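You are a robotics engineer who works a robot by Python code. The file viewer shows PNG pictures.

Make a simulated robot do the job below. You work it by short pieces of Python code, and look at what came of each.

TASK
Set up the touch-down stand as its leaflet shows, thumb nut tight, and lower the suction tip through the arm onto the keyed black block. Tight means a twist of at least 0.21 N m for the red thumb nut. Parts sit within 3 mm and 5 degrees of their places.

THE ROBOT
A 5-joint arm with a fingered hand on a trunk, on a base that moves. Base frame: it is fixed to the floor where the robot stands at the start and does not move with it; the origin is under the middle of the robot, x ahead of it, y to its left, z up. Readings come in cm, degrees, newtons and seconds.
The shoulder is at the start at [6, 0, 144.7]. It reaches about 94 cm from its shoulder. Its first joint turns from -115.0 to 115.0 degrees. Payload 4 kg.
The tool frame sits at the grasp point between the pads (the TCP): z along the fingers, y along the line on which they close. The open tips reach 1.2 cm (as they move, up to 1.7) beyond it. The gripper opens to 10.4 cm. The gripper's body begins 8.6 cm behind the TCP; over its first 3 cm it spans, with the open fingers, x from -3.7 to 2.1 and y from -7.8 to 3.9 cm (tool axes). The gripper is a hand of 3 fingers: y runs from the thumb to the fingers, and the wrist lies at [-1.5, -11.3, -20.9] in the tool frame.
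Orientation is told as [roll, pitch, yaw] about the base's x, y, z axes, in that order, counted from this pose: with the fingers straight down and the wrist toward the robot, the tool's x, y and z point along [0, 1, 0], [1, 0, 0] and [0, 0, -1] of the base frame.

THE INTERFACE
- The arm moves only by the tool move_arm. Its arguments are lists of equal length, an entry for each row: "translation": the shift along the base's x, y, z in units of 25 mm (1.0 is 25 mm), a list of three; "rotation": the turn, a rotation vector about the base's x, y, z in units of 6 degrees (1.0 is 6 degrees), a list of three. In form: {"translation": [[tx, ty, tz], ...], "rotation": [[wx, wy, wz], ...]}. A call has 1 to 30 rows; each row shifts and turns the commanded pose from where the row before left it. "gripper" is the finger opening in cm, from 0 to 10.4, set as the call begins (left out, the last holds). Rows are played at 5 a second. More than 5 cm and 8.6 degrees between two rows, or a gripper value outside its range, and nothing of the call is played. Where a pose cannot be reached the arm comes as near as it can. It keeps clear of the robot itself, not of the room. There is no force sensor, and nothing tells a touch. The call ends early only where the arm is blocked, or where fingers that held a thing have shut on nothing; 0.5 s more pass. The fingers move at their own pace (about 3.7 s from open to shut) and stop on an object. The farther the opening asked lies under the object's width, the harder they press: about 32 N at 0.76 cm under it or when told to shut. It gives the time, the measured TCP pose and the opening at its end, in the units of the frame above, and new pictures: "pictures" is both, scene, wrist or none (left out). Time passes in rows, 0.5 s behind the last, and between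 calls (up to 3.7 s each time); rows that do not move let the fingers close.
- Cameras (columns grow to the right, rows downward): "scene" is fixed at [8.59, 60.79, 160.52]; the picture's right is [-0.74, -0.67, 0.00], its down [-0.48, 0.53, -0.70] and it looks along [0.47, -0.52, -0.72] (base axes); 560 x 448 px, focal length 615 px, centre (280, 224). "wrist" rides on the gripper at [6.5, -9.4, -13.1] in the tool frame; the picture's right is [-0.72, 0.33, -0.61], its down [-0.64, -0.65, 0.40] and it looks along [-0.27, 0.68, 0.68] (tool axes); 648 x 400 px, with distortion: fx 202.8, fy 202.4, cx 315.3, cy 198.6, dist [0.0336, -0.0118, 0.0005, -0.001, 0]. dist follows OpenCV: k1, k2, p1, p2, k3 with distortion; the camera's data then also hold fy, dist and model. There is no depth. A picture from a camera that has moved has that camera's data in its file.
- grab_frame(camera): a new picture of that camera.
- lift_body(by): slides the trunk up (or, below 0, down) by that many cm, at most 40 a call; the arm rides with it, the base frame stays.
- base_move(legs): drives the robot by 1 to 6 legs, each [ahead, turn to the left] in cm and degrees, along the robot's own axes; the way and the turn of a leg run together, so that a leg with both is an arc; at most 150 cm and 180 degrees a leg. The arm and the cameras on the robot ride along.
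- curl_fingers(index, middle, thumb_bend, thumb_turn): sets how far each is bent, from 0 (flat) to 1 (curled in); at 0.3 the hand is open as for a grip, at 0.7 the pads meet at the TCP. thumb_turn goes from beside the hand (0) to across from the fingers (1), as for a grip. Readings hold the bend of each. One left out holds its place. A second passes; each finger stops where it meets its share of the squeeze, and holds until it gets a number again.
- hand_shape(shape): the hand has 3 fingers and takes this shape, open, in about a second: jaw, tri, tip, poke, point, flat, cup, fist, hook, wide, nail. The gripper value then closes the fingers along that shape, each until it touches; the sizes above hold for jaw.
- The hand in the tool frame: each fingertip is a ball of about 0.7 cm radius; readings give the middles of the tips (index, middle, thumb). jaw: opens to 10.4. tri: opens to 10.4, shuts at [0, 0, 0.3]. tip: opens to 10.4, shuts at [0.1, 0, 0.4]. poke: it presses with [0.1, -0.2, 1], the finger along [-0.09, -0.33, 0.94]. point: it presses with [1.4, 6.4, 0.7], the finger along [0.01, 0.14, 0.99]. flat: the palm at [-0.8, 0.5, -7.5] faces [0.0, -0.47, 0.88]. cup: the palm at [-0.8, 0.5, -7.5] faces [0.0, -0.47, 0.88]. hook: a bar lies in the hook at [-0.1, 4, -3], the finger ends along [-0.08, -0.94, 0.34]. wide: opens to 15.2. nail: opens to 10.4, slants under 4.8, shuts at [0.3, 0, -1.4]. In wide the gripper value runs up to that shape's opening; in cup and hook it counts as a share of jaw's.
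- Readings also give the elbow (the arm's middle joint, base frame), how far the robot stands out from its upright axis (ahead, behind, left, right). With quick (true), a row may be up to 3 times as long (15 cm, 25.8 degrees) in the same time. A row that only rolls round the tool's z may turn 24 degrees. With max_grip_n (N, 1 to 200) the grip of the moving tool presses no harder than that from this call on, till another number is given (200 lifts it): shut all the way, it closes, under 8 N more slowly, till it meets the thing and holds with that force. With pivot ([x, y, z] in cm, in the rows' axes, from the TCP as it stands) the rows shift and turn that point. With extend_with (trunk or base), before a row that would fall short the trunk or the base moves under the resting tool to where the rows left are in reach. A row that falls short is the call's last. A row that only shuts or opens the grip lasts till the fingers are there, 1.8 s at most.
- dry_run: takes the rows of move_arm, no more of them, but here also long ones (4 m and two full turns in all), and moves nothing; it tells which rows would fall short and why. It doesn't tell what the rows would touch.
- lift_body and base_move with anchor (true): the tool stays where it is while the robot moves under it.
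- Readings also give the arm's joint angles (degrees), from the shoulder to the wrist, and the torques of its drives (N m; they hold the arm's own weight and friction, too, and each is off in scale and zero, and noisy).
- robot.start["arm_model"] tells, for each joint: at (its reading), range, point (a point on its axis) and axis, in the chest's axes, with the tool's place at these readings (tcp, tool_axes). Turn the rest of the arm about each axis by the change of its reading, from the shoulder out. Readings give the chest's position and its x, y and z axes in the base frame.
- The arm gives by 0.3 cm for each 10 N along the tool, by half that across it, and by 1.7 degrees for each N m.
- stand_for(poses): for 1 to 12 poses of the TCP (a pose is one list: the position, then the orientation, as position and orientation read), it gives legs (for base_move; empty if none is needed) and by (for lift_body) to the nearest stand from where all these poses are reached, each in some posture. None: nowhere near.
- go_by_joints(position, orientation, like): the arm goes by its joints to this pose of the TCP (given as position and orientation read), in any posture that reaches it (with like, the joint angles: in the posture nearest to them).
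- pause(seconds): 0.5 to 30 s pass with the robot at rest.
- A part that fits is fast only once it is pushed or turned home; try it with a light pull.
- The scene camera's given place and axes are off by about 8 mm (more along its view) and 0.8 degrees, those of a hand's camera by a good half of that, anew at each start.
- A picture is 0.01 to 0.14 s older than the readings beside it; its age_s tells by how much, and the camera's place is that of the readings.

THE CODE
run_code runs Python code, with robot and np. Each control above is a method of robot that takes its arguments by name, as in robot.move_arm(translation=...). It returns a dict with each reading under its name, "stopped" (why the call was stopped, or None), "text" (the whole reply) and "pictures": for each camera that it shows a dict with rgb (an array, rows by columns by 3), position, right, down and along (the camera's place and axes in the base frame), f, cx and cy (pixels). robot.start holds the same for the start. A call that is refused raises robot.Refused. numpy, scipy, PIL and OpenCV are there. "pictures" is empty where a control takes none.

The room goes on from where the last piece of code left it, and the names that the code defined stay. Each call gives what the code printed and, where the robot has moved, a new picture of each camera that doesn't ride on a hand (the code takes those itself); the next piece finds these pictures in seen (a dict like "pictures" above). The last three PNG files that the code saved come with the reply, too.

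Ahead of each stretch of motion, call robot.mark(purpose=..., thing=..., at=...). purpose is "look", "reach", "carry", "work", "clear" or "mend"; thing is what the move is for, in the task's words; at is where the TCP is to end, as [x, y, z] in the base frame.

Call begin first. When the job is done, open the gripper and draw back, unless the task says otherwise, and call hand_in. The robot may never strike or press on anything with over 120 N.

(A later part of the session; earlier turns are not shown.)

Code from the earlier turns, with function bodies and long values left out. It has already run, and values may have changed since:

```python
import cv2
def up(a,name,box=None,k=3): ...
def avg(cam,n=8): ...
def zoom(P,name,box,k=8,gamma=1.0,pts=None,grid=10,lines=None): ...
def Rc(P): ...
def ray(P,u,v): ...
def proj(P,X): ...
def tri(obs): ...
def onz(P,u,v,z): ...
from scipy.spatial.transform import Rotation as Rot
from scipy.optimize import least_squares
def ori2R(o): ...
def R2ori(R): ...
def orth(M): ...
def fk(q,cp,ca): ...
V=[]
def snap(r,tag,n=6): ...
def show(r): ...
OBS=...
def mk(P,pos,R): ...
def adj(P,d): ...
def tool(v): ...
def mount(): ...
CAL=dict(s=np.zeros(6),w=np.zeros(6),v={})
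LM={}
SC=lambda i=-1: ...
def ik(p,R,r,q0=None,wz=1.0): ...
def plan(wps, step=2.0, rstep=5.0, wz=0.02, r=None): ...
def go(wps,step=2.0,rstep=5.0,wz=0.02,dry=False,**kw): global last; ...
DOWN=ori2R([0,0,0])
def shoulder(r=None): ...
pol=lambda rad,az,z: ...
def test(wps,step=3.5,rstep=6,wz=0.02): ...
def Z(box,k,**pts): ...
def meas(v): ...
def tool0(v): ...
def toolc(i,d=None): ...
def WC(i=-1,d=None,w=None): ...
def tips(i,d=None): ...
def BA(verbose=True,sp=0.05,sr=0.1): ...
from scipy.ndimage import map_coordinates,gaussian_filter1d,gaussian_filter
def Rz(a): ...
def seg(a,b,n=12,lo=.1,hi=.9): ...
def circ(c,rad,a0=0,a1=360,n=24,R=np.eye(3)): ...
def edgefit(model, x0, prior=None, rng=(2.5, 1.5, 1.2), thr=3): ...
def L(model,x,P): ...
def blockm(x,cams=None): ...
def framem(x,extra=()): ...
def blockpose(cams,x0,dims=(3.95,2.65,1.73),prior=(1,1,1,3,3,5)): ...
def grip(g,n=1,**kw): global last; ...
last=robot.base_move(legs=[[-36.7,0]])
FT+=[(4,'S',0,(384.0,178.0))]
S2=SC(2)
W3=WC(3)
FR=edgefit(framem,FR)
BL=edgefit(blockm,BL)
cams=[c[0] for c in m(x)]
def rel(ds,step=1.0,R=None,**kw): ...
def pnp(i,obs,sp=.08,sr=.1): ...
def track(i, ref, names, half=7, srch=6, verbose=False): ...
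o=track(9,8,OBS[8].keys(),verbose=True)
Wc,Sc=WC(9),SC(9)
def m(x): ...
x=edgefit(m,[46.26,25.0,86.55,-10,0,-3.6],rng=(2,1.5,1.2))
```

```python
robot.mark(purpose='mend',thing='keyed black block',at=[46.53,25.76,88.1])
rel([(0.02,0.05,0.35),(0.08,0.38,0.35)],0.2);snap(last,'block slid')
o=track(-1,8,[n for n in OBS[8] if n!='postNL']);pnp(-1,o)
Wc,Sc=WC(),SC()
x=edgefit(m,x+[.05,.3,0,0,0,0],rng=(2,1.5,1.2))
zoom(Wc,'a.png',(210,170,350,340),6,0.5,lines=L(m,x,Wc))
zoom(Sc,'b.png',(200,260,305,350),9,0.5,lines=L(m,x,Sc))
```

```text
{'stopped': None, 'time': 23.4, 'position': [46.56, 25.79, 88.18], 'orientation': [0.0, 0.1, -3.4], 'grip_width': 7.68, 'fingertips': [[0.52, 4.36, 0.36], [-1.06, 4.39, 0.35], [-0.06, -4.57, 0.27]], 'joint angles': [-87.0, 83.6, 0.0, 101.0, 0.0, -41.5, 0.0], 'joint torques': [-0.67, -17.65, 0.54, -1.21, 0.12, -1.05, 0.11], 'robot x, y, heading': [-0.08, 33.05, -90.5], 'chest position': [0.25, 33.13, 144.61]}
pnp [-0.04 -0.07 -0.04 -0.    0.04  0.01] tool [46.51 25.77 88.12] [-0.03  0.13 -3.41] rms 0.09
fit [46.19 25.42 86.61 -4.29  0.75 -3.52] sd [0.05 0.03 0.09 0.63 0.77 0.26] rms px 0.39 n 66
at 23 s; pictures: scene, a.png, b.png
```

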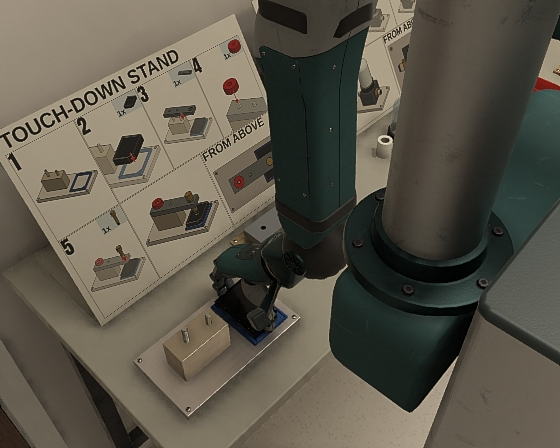

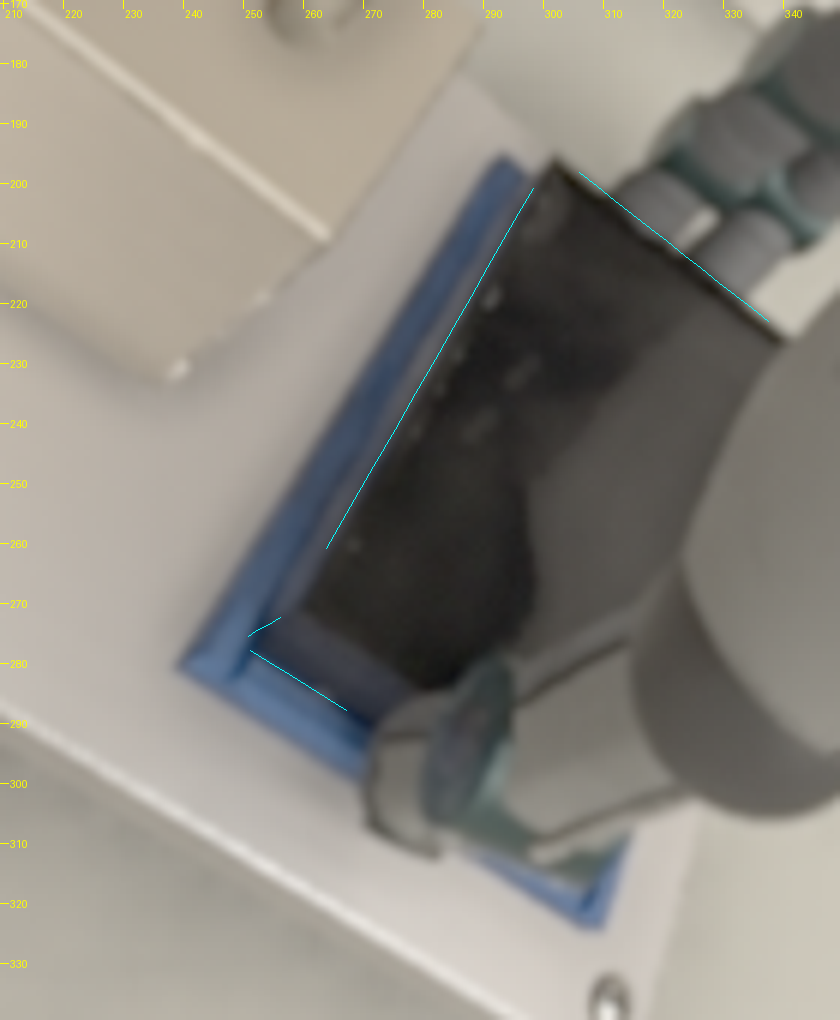

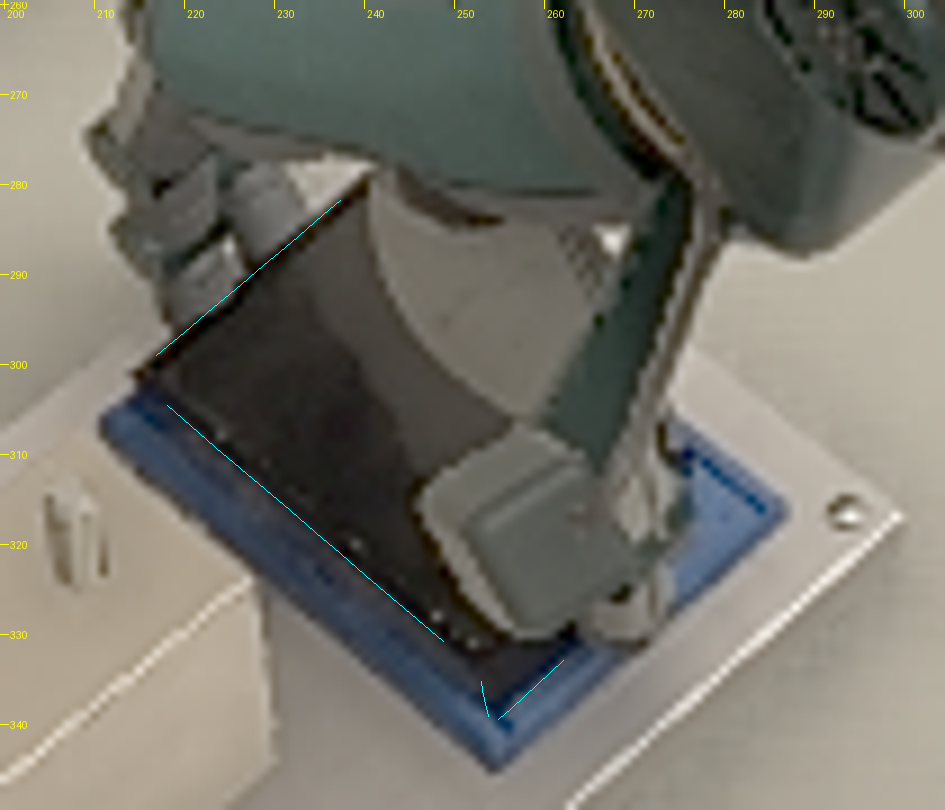

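```python
robot.mark(purpose='carry',thing='keyed black block',at=[46.53,25.72,87.9])
rel([(0.02,-0.05,-0.24)],0.12)
grip(9.2);snap(last,'block released')
o=track(-1,8,[n for n in OBS[8] if n!='postNL']);pnp(-1,o)
Wc,Sc=WC(),SC()
def m(x):
    a,b,h=BL[4:];R=Rot.from_euler('xyz',x[3:],degrees=True).as_matrix();F=lambda u,v,zz:x[:3]+R@[u,v,zz];o=[]
    for P in (Wc,Sc): o+=[(P,*seg(F(a,-b+.3,h),F(a,b,h))),(P,*seg(F(-a,b,h-.05),F(a,b,h-.05))),(P,*seg(F(-a,1,h-.05),F(-a,b,h-.05),5))]
    return o
x=edgefit(m,[46.25,25.3,86.1,0,0,-3.3],prior=[.2,.2,.3,3,3,3],rng=(2,1.5,1.2))
zoom(Wc,'a.png',(210,170,350,340),6,0.5,lines=L(m,np.array([46.26,25.28,86.07,0,0,-3.2]),Wc))
zoom(Sc,'b.png',(200,260,305,350),9,0.5,lines=L(m,np.array([46.26,25.28,86.07,0,0,-3.2]),Sc))
```

```text
{'stopped': None, 'time': 24.2, 'position': [46.56, 25.71, 87.89], 'orientation': [0.0, 0.1, -3.5], 'grip_width': 7.66, 'fingertips': [[0.52, 4.36, 0.36], [-1.06, 4.39, 0.35], [-0.06, -4.57, 0.27]], 'joint angles': [-86.9, 83.8, 0.0, 100.9, 0.0, -41.6, 0.0], 'joint torques': [-0.15, -16.61, 0.71, -1.13, 0.13, -0.58, 0.03], 'robot x, y, heading': [-0.08, 33.05, -90.5], 'chest position': [0.26, 33.15, 144.62]}
{'stopped': None, 'time': 25.2, 'position': [46.56, 25.73, 87.84], 'orientation': [0.0, 0.1, -3.4], 'grip_width': 9.49, 'fingertips': [[0.53, 5.45, 0.41], [-1.14, 5.23, 0.4], [-0.01, -5.49, 0.24]], 'joint angles': [-87.0, 83.9, 0.0, 100.8, 0.0, -41.6, 0.0], 'joint torques': [0.08, -17.37, 0.84, -1.05, 0.15, -0.76, 0.0], 'robot x, y, heading': [-0.08, 33.05, -90.5], 'chest position': [0.26, 33.15, 144.62]}
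pnp [-0.03 -0.05 -0.01 -0.   -0.01  0.  ] tool [46.48 25.74 87.89] [-0.04  0.1  -3.44] rms 0.12
fit [46.45 25.28 85.88  0.35 -1.5  -2.8 ] sd [0.05 0.04 0.08 0.73 0.52 0.27] rms px 0.29 n 56
at 25 s; pictures: scene, a.png, b.png
```

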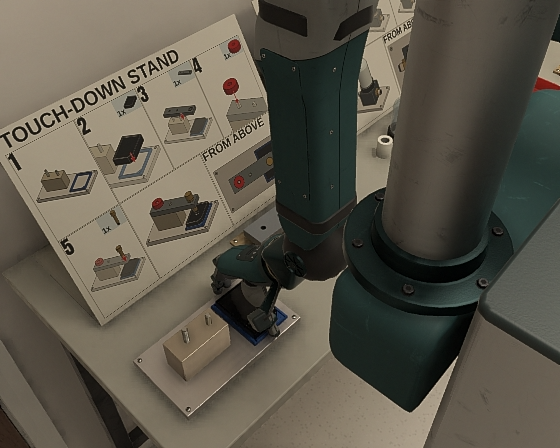

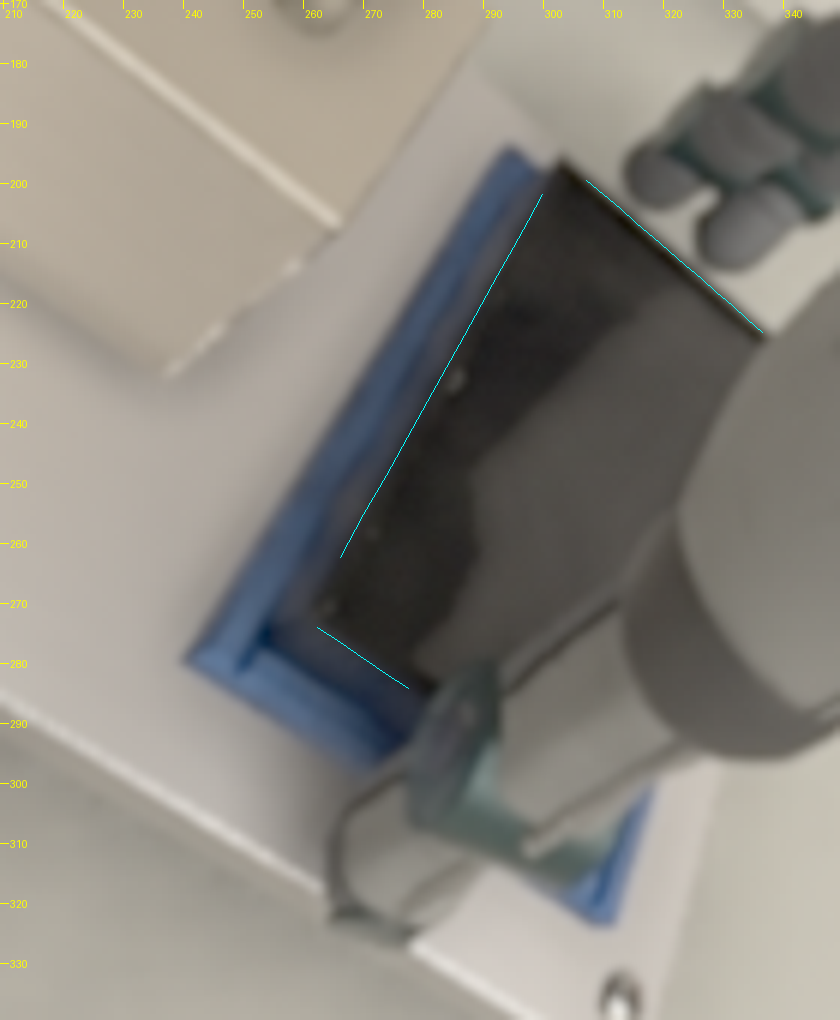

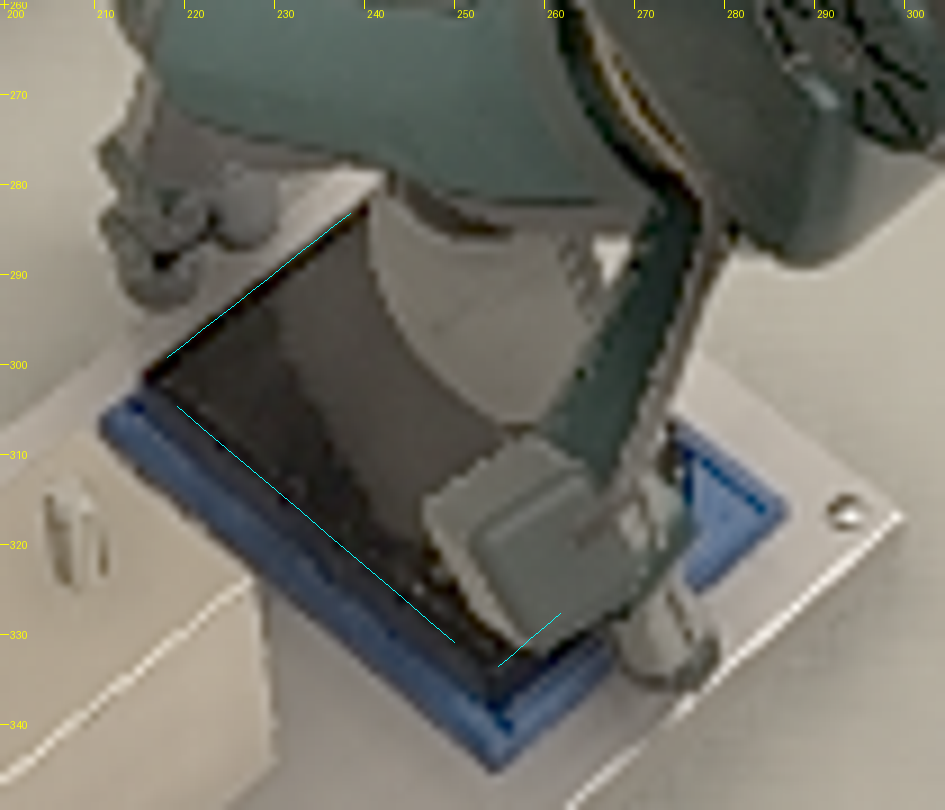

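```python
def armgeo(x):
    cx,cy,z,yaw,hw,l1,l2,t,d2,d3,r1,r2,r3,r4=x;F=lambda u,v,zz:np.array([cx,cy,z])+Rz(yaw)@[u,v,zz];o=[]
    for P in (S2,W3,W4):
        o+=[(P,*seg(F(-hw,l1,0),F(-hw,-6,0))),(P,*seg(F(hw,l1,0),F(hw,-6,0))),(P,*seg(F(-hw,l1,-t),F(-hw,-2,-t))),(P,*seg(F(-hw,l1,0),F(hw,l1,0),6)),(P,*seg(F(-hw,-l2,0),F(hw,-l2,0),6)),(P,*circ(F(0,0,0),r1)),(P,*circ(F(0,-d2,0),r2))]
        if P is not W4:o+=[(P,*circ(F(0,-d3,0),r3)),(P,*circ(F(0,-d3,0),r4))]
    o+=[(S2,*seg(F(-hw,l1,-t),F(hw,l1,-t)))]
    return [a for a in o if proj(a[0],a[1]).min()>3]
W4=WC(4)
AG=edgefit(armgeo,[54.85,12.62,87.79,-3.15,1.93,2.45,12.4,1.3,3.78,10.75,.38,.38,.62,.98],rng=(1.5,1,1))
zoom(W3,'a.png',(100,0,280,150),6,0.7,lines=L(armgeo,AG,W3))
def cyl(P,c,rad,z0,z1,n=8):
    d=np.array(c[:2])-P['position'][:2];D=np.linalg.norm(d);d/=D;nn=np.array([-d[1],d[0]]);s=rad/D;o=[]
    for sg in (1,-1):
        e=np.array(c[:2])+rad*(sg*nn*np.sqrt(1-s*s)-d*s);o.append((P,*seg([*e,z0],[*e,z1],n)))
    return o
Ws=[WC(i) for i in (7,8,10,11)]
def postgeo(x):
    cx,cy,z,yaw,hw,l1,l2=x;F=lambda u,v,zz:np.array([cx,cy,z])+Rz(yaw)@[u,v,zz];o=[]
    for P in [S2]+Ws:
        o+=[(P,*seg(F(hw,l1,0),F(hw,-l2,0))),(P,*seg(F(-hw,l1,0),F(hw,l1,0))),(P,*seg(F(-hw,-l2,0),F(hw,-l2,0))),(P,*seg(F(-hw,l1,0),F(-hw,l1,-5))),(P,*seg(F(-hw,l1,86.1-z),F(-hw,-l2,86.1-z)))]
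    return o
PG=edgefit(postgeo,[46.87,36.08,91.14,-3.2,1.95,2.4,5.45],prior=[1,.001,1,1,1,1,1],thr=1.5)
st=np.array([46.87,36.08,91.14]);pin=st+Rz(-3.2)@[0,-AG[8],0]
P=Ws[-1];zoom(P,'b.png',(190,65,300,190),9,0.8,lines=[proj(P,circ(c+[0,0,h],.31)[0]) for c,h in [(st,0),(st,2.66),(pin,0),(pin,1.5)]])
P=S2;zoom(P,'c.png',(170,305,220,350),20,0.8,lines=[proj(P,circ(c+[0,0,h],.31)[0]) for c,h in [(st,0),(st,2.66),(pin,0),(pin,1.5)]])
```

```text
fit [54.86 12.63 87.75 -3.12  2.    2.5  12.49  1.32  3.82 10.8   0.4   0.4   0.7   0.7 ] sd [0.01 0.01 0.01 0.07 0.01 0.02 0.01 0.02 0.01 0.01 0.01 0.01 0.01 0.01] rms px 0.24 n 320
fit [46.9  36.08 91.08 -2.88  1.95  2.42  5.56] sd [0.01 0.   0.01 0.07 0.01 0.   0.01] rms px 0.33 n 270
at 25 s; pictures: a.png, b.png, c.png
```

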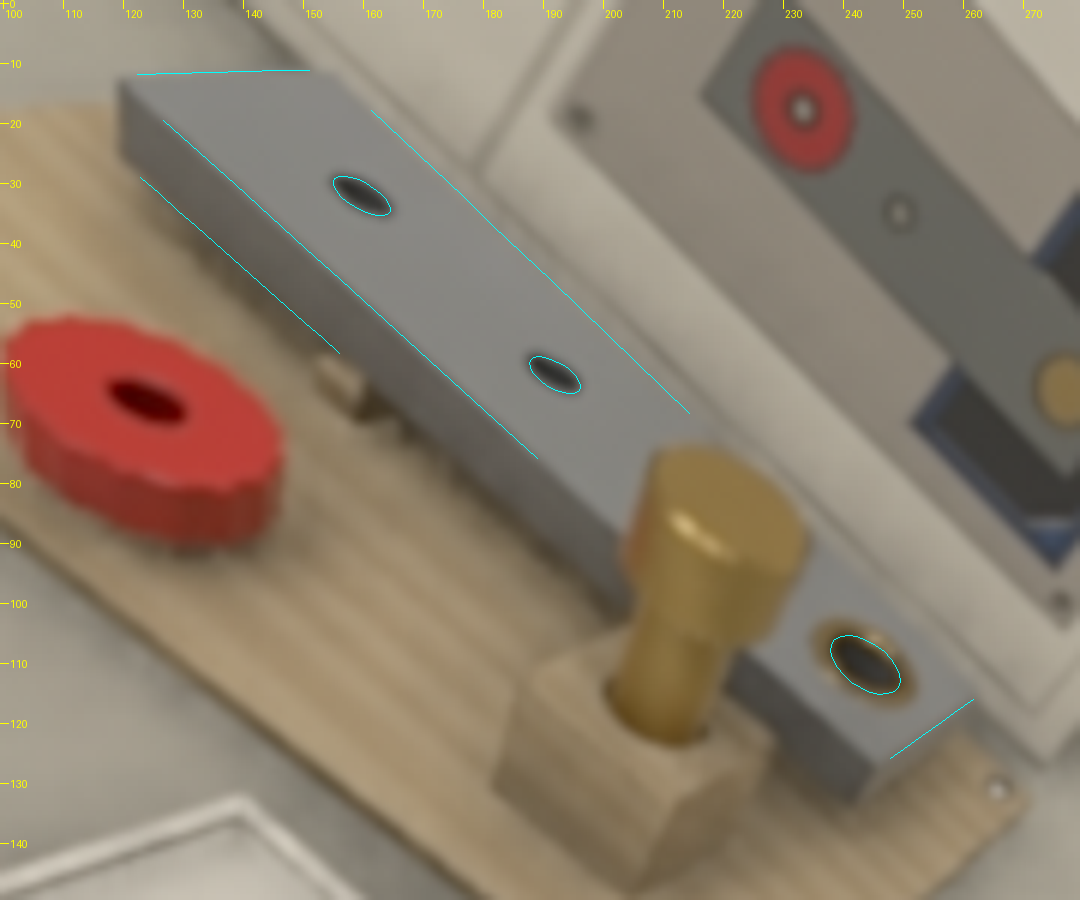

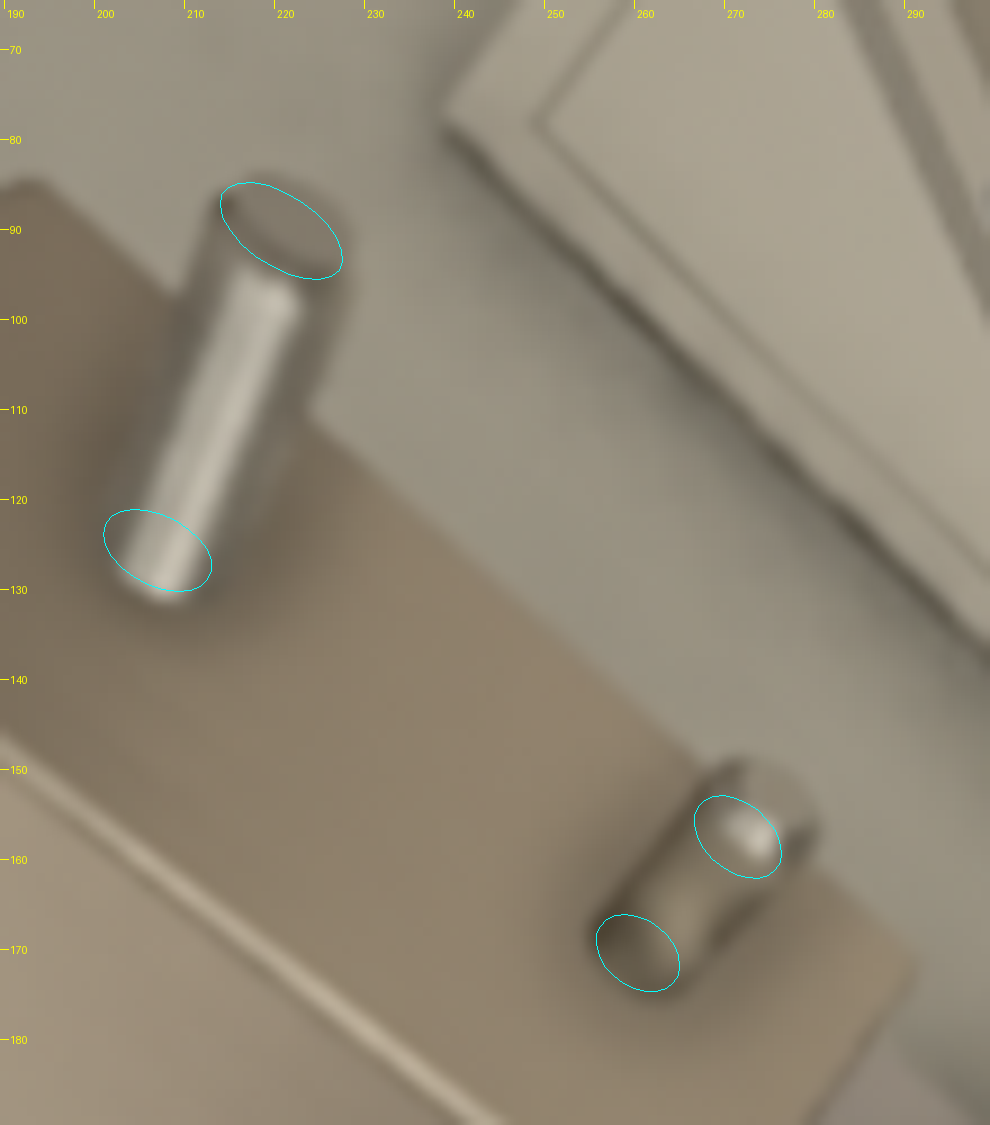

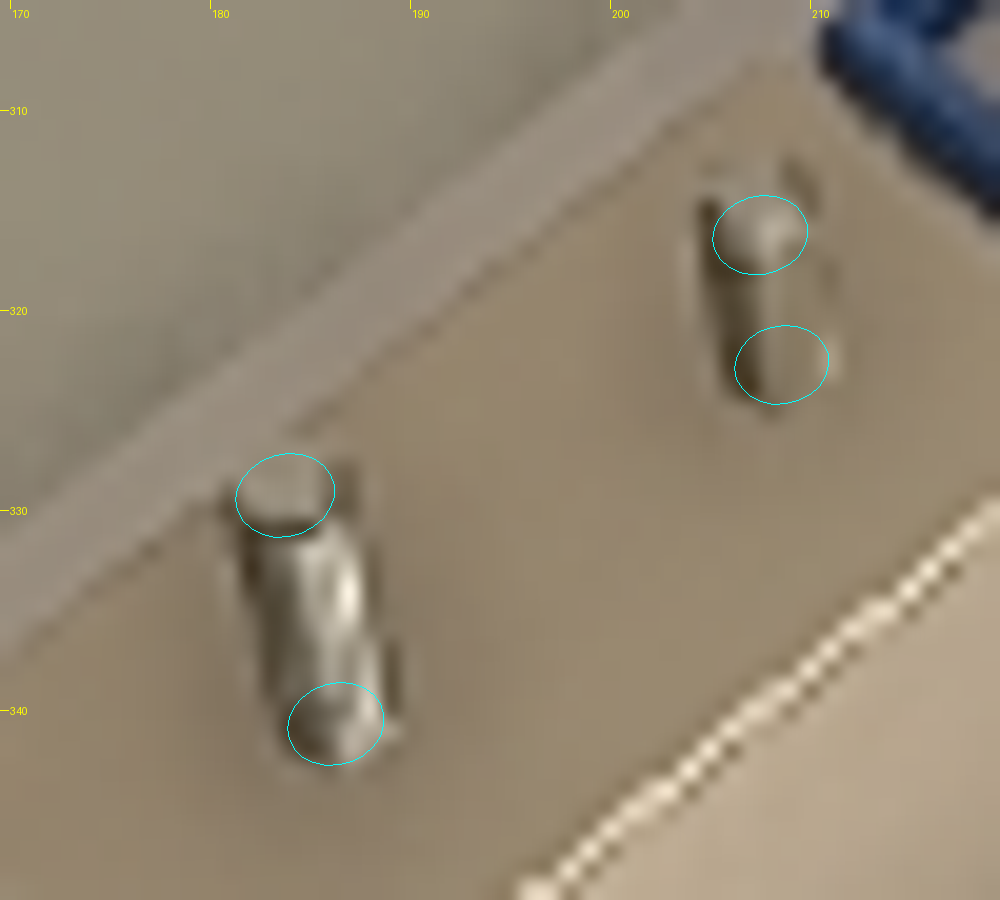

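```python
print(onz(S2,280,235.5,86.3),onz(S2,306.5,214.5,86.3))
G=AG[:3]+Rz(AG[3])@[0.05,-4.8,0];G[2]=87.5;print(G)
robot.mark(purpose='clear',thing='keyed black block',at=[50,25.6,96])
go([([46.56,25.7,90.5],DOWN,1.3),([47.5,25.65,93.5],DOWN),([51,25.55,96],DOWN)],2.0)
robot.mark(purpose='reach',thing='arm',at=G.tolist())
last=robot.base_move(legs=[[17.8,0]]);show(last);snap(last,'near arm')
go([([G[0]-.5,G[1],93],DOWN,1.0),([G[0],G[1],90.5],DOWN,.7)],gripper=5.6);snap(last,'over arm')
zoom(WC(),'a.png',(0,0,648,400),2,0.7,grid=50,pts=proj(WC(),[LM[n] for n in LM if n[0] in 'pcthn']))
```

```text
[52.5  11.22 86.3 ] [52.23  4.88 86.3 ]
[54.65  7.83 87.5 ]
{'stopped': None, 'time': 27.2, 'position': [50.99, 25.64, 96.22], 'orientation': [0.0, 0.1, -3.4], 'grip_width': 9.44, 'fingertips': [[0.53, 5.45, 0.41], [-1.14, 5.23, 0.4], [-0.01, -5.49, 0.24]], 'joint angles': [-87.1, 70.9, 0.0, 105.1, 0.0, -33.0, 0.1], 'joint torques': [-0.18, -17.9, 0.87, -1.66, 0.19, -0.73, 0.04], 'robot x, y, heading': [-0.08, 33.05, -90.5], 'chest position': [0.26, 33.15, 144.61]}
{'stopped': None, 'time': 28.8, 'position': [50.83, 8.13, 96.11], 'orientation': [0.0, 0.1, -3.2], 'grip_width': 9.44, 'fingertips': [[0.53, 5.45, 0.41], [-1.14, 5.23, 0.4], [-0.01, -5.49, 0.24]], 'joint angles': [-87.1, 71.0, 0.0, 105.2, 0.0, -33.1, 0.1], 'joint torques': [0.69, -17.81, 0.56, -1.73, 0.18, -0.81, -0.03], 'robot x, y, heading': [0.06, 15.61, -90.6], 'chest position': [0.02, 15.65, 144.72]}
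{'stopped': None, 'time': 31.0, 'position': [54.58, 7.68, 90.29], 'orientation': [0.1, 0.1, -3.2], 'grip_width': 5.49, 'fingertips': [[0.57, 3.43, 0.34], [-1.1, 3.51, 0.28], [-0.07, -3.62, 0.3]], 'joint angles': [-87.1, 81.7, 0.0, 89.6, 0.0, -28.2, 0.1], 'joint torques': [-0.1, -18.75, 0.85, -2.14, 0.1, -0.84, 0.03], 'robot x, y, heading': [0.06, 15.62, -90.6], 'chest position': [0.02, 15.36, 144.68]}
at 31 s; pictures: scene, a.png
```

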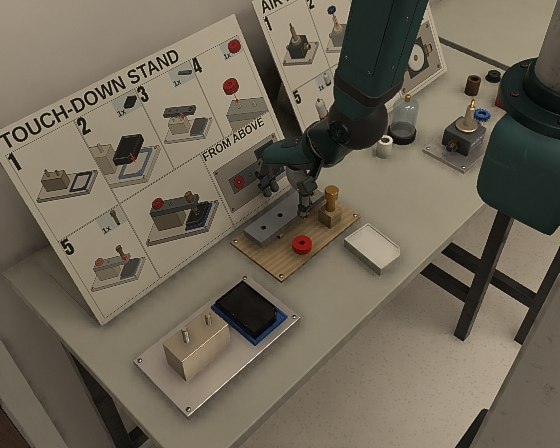

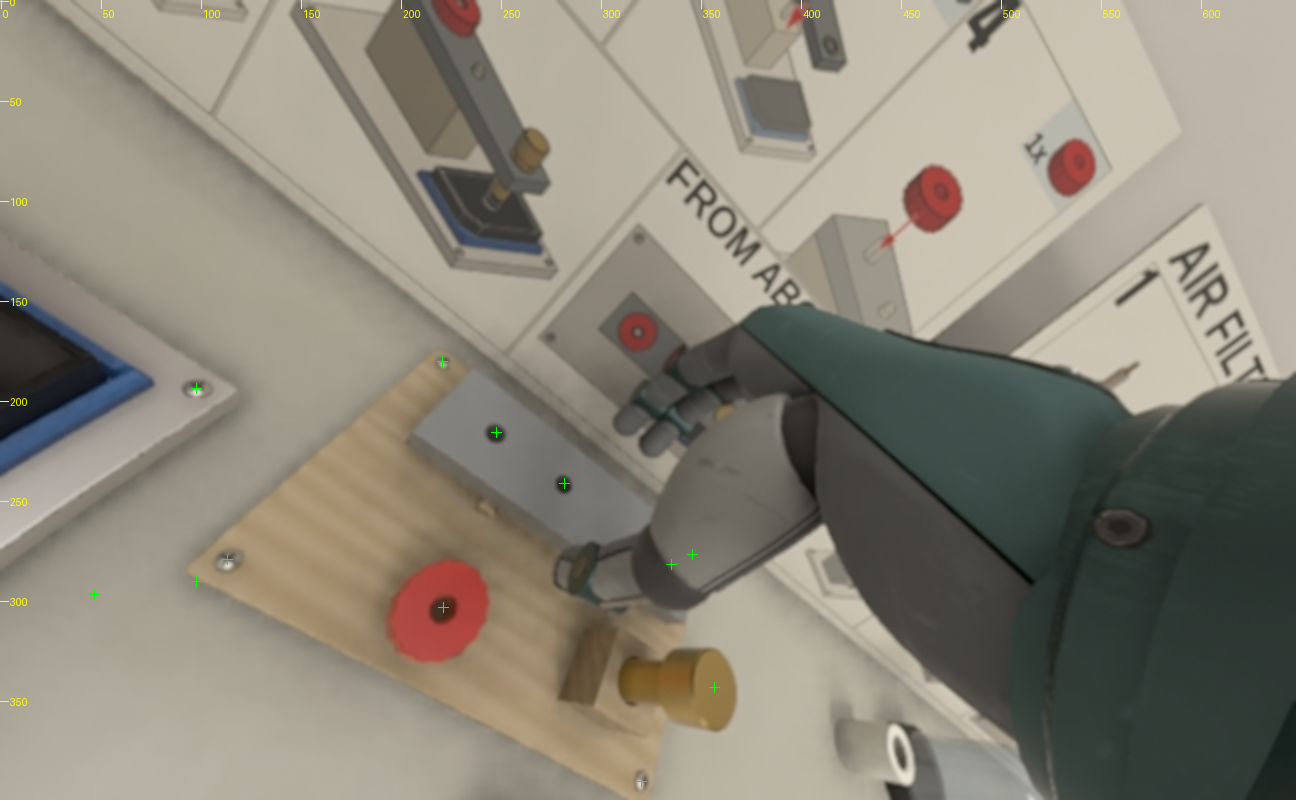

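```python
go([([54.65,7.8,87.48],DOWN)],.7);snap(last,'at arm');print(tips(-1))
grip(3.0,max_grip_n=28);snap(last,'arm gripped');print(tips(-1))
print([(i,v['tag']) for i,v in enumerate(V)][9:])
zoom(WC(13),'a.png',(80,100,390,400),4,0.7)
zoom(WC(15),'b.png',(60,100,400,400),4,0.7)
zoom(WC(12),'c.png',(60,100,400,400),4,0.7)
```

```text
{'stopped': None, 'time': 32.4, 'position': [54.57, 7.91, 87.72], 'orientation': [0.1, 0.1, -3.2], 'grip_width': 5.49, 'fingertips': [[0.57, 3.43, 0.34], [-1.1, 3.51, 0.28], [-0.07, -3.62, 0.3]], 'joint angles': [-87.2, 86.3, 0.0, 84.9, 0.0, -28.1, 0.1], 'joint torques': [-0.13, -18.71, 0.8, -2.34, 0.14, -0.83, 0.03], 'robot x, y, heading': [0.06, 15.62, -90.6], 'chest position': [0.03, 15.35, 144.68]}
[[58.05  8.27 87.39]
 [58.03  6.6  87.45]
 [50.97  8.03 87.44]]
{'stopped': None, 'time': 33.5, 'position': [54.56, 7.92, 87.68], 'orientation': [0.1, 0.1, -3.2], 'grip_width': 3.44, 'fingertips': [[0.56, 2.53, 0.32], [-1.19, 2.52, 0.35], [-0.01, -2.37, 0.26]], 'joint angles': [-87.2, 86.4, 0.0, 84.9, 0.0, -28.2, 0.2], 'joint torques': [-0.01, -19.81, 0.9, -2.4, 0.2, -0.92, 0.05], 'robot x, y, heading': [0.06, 15.62, -90.6], 'chest position': [0.03, 15.35, 144.67]}
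[[57.12  8.32 87.36]
 [57.01  6.58 87.33]
 [52.2   8.03 87.43]]
[(9, 'block in'), (10, 'block slid'), (11, 'block released'), (12, 'near arm'), (13, 'over arm'), (14, 'at arm'), (15, 'arm gripped')]
at 33 s; pictures: scene, a.png, b.png, c.png
```

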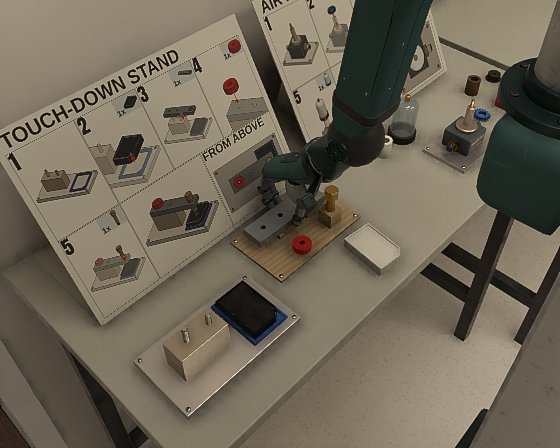

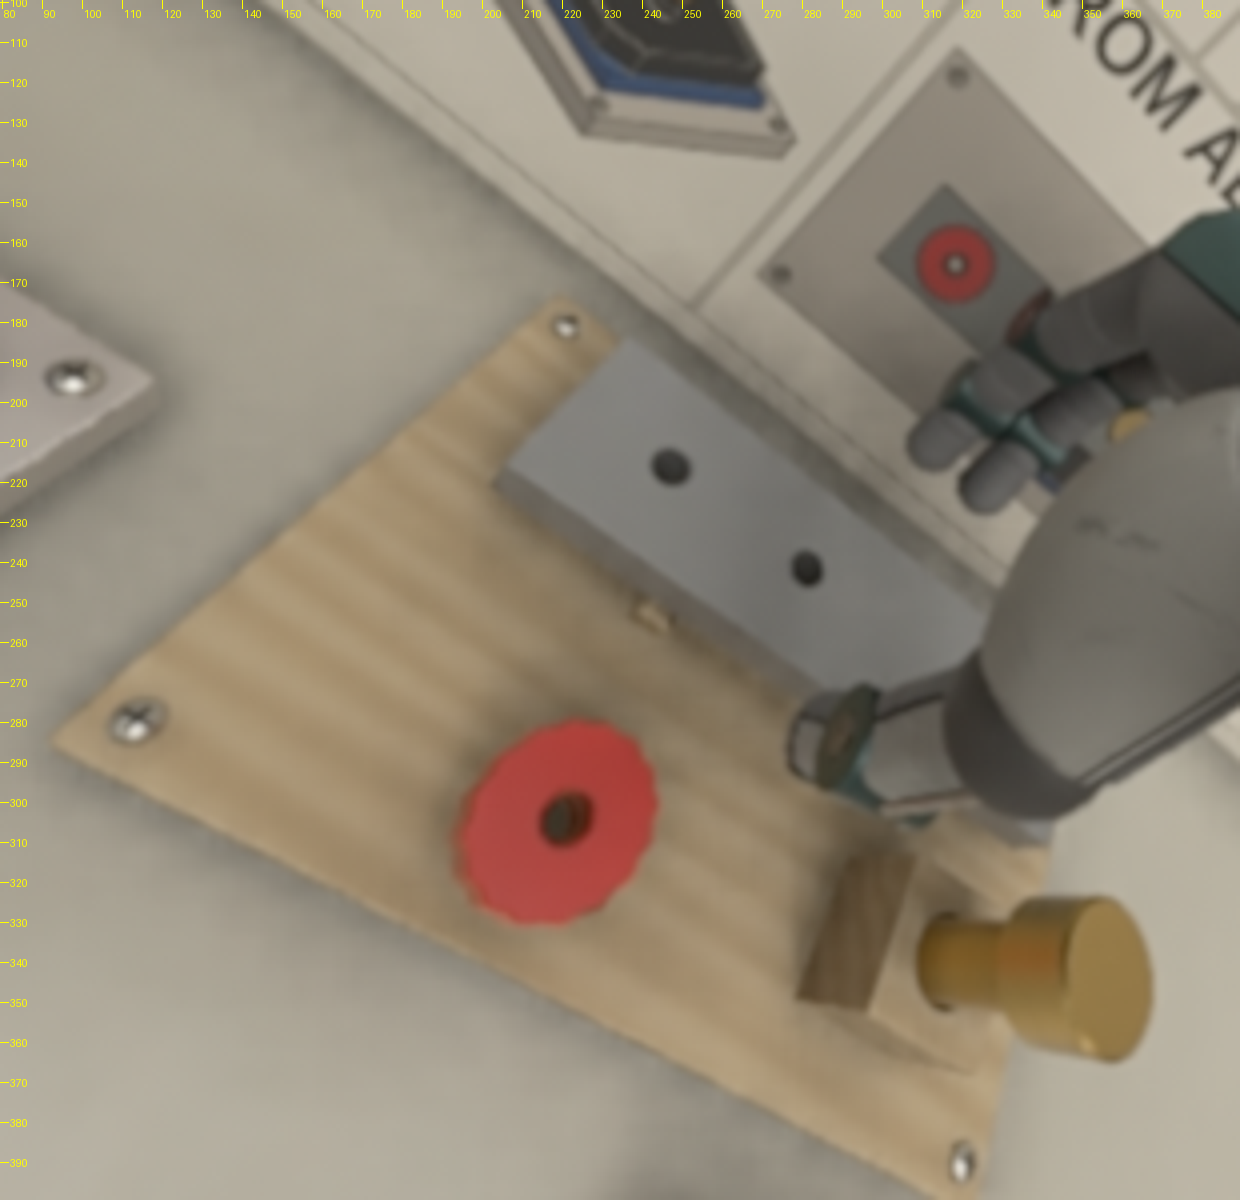

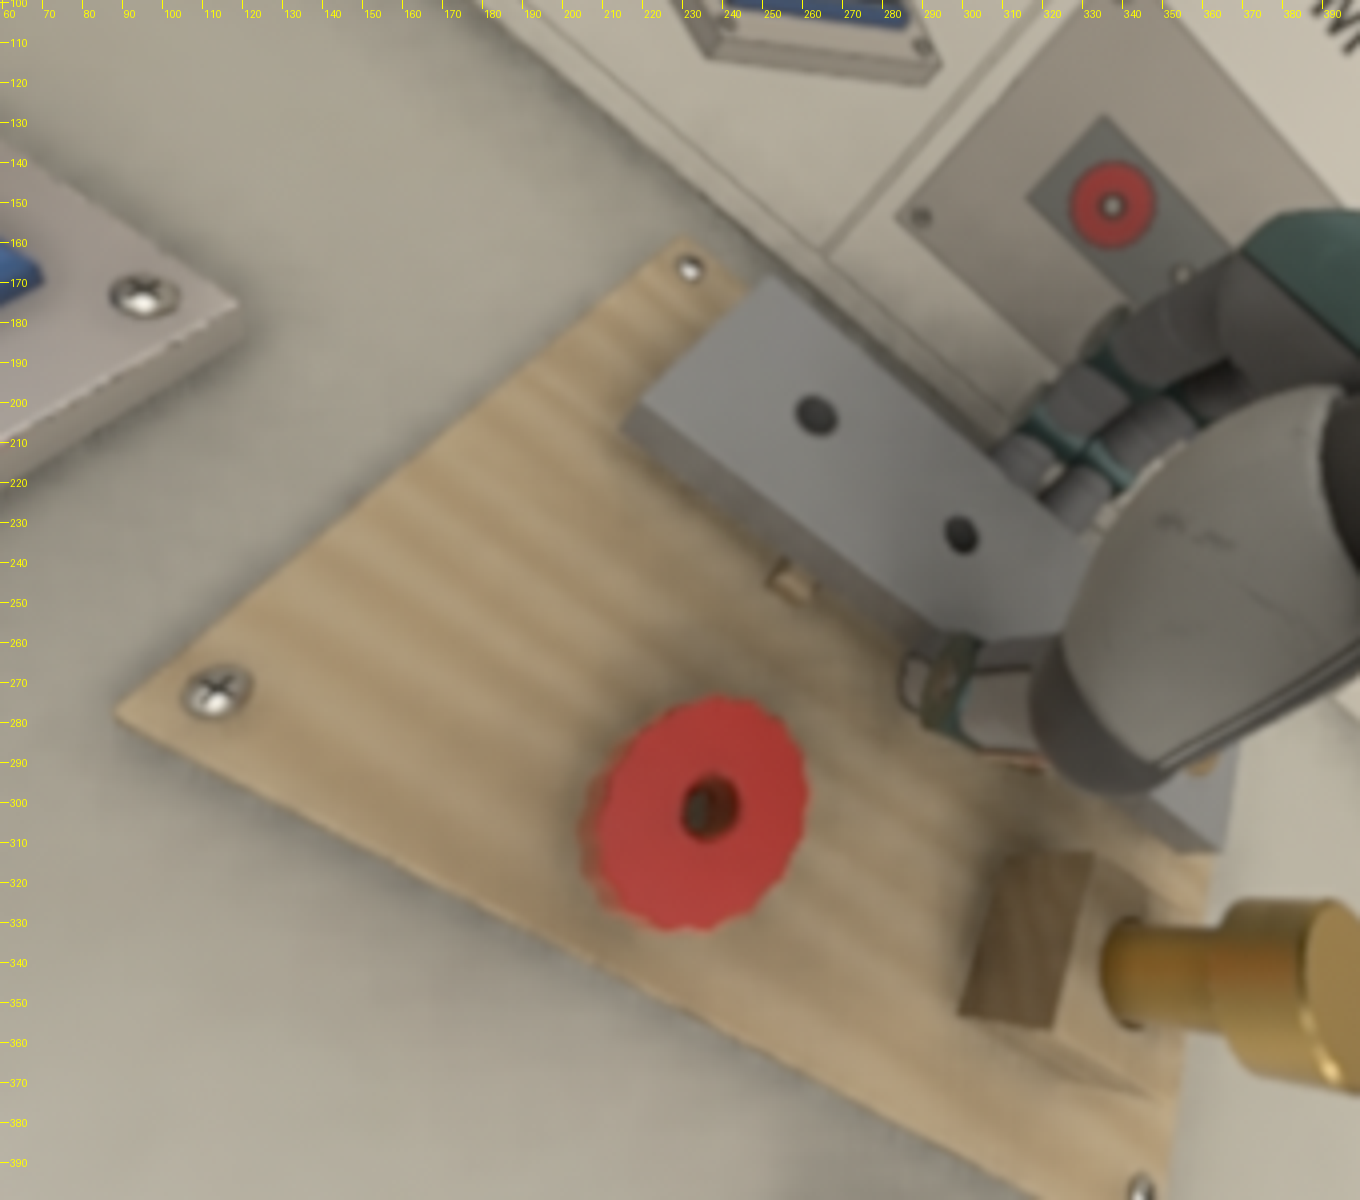

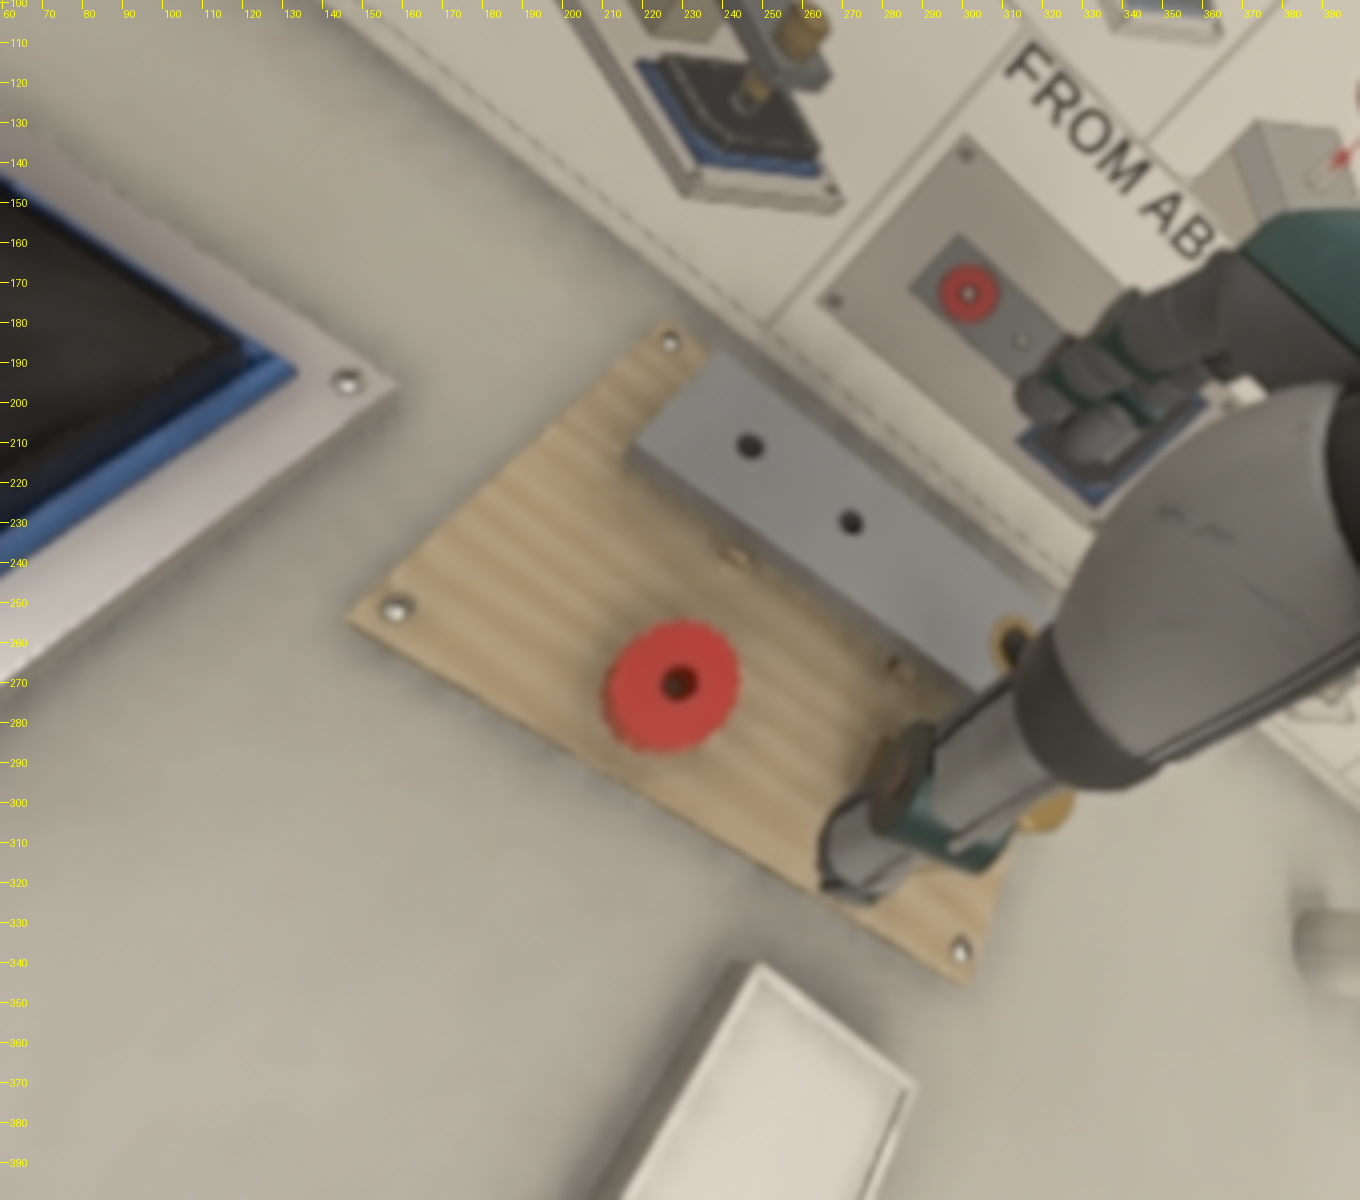

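```python
OBS[13]=Z((80,100),4,pFR=(74,377),tFL=(566,326),tNL=(138,721),tNR=(962,1162),h1=(671,467),h2=(807,568),nut=(567,819),lnut=(956,264),lbl=(781,274),tip=(1109,979))
OBS[15]=Z((60,100),4,pFR=(144,296),tFL=(690,268),tNL=(217,691),nut=(711,807),lnut=(1112.5,205),lbl=(921,216),lpin=(1183,274))
OBS[12]=Z((60,100),4,pFR=(348,381),tFL=(670,341),tNL=(397,607),tNR=(961,950),h1=(750,446),h2=(851,522),nut=(679.5,683),lnut=(969,293.5),lbl=(835,300),lpin=(1021,340))
robot.mark(purpose='carry',thing='arm',at=[46.6,31.37,92.4])
go([([54.56,7.92,89],DOWN,.45),([54.3,7.93,93.5],DOWN,1.3),([52.5,8.02,95.8],DOWN,1.4),([47.2,8.3,96.8],DOWN,1.4)]);snap(last,'arm lifted')
BA(False)
S2=SC(2);W3=WC(3);W4=WC(4)
def armpose(cams,x0,prior=(.5,.5,.5,3,3,3),rng=(2.5,1.5,1.2),far=True):
    def m(x):
        R=Rot.from_euler('xyz',x[3:],degrees=True).as_matrix();F=lambda u,v,zz:x[:3]+R@[u,v,zz];o=[];hw=2;l1=2.5
        for P in cams:
            o+=[(P,*seg(F(-hw,l1,0),F(-hw,-3.3,0))),(P,*seg(F(hw,l1,0),F(hw,-3.3,0))),(P,*seg(F(-hw,l1,-1.3),F(-hw,-3.3,-1.3))),(P,*seg(F(-hw,l1,0),F(hw,l1,0),8)),(P,*circ(F(0,0,0),.41)),(P,*circ(F(0,-3.8,0),.41))]
            if 'dist' in P:
                if far:o+=[(P,*seg(F(-hw,-12.5,0),F(0,-12.5,0),6)),(P,*seg(F(-hw,-12.5,0),F(-hw,-10.3,0),6))]
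            else:o+=[(P,*seg(F(-hw,l1,-1.3),F(hw,l1,-1.3),8))]
        return o
    return edgefit(m,x0,prior,rng),m
x,m=armpose([WC(15),SC(15)],[54.86,12.63,87.75,0,0,-3.1]);p,R=toolc(15);IH=R.T@(x[:3]-p);print(IH,R2ori(R))
p,R=toolc(16);Wc=WC(16);x,m=armpose([Wc,SC(16)],np.r_[p+R@IH,0,0,-3.1]);print(R.T@(x[:3]-p),R2ori(R))
zoom(Wc,'a.png',(180,140,400,340),5,0.7,lines=L(m,x,Wc))
```

```text
{'stopped': None, 'time': 36.8, 'position': [47.28, 8.16, 96.88], 'orientation': [0.1, -0.1, -3.4], 'grip_width': 3.37, 'fingertips': [[0.55, 2.39, 0.37], [-1.03, 2.51, 0.37], [-0.04, -2.47, 0.25]], 'joint angles': [-87.1, 69.0, 0.0, 112.4, 0.0, -38.5, 0.1], 'joint torques': [-0.26, -17.83, 0.66, -1.23, 0.16, -1.04, 0.04], 'robot x, y, heading': [0.06, 15.62, -90.6], 'chest position': [0.03, 15.35, 144.68]}
cost 64.2389802294052 scene [ 0.07  0.15  1.14 -1.17  0.3   1.07] [0.17 0.19 0.17 0.11 0.09 0.07] wrist [ 0.41 -0.28  0.08  0.3   0.22  0.29] [0.09 0.09 0.12 0.09 0.09 0.07] tip [-0.05  0.02  0.02 -0.07 -0.18  0.  ]
1 [-0.04 -0.04  0.05  0.03 -0.03  0.  ]
2 [ 0.   -0.   -0.02  0.03  0.05 -0.  ]
0 [ 0.04 -0.03 -0.    0.04 -0.   -0.01]
3 [ 0.02  0.03 -0.02  0.02 -0.09  0.07]
8 [-0.03  0.04  0.    0.01 -0.03 -0.01]
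7 [ 0.02  0.03 -0.01 -0.01  0.03 -0.04]
4 [-0.02  0.03  0.01 -0.06  0.02  0.1 ]
6 [ 0.03  0.01  0.04  0.03 -0.02 -0.04]
13 [ 0.02  0.04  0.05 -0.    0.04 -0.02]
15 [-0.03 -0.04 -0.07  0.01  0.02 -0.  ]
12 [-0.01 -0.07 -0.03 -0.03  0.   -0.04]
S rms 0.12 {}
1 rms 0.28 {'tFR': array([-0.52,  0.83])}
2 rms 0.11 {}
0 rms 0.24 {}
3 rms 0.16 {}
8 rms 0.14 {}
7 rms 0.18 {}
4 rms 0.19 {}
6 rms 0.11 {}
13 rms 0.13 {}
15 rms 0.09 {}
12 rms 0.10 {}
ft rms 0.50 {(3, 'W', 2): array([ 0.05, -1.68])}
fit [54.95 12.61 87.75  0.12 -0.16 -4.17] sd [0.01 0.01 0.02 0.11 0.24 0.09] rms px 0.23 n 201
[ 4.76  0.14 -0.13] [ 0.1   0.12 -3.26]
fit [47.48 12.97 96.98 -0.06 -2.23 -2.96] sd [0.01 0.01 0.02 0.11 0.31 0.09] rms px 0.35 n 197
[ 4.78 -0.09 -0.1 ] [ 0.08 -0.09 -3.37]
at 37 s; pictures: scene, a.png
```

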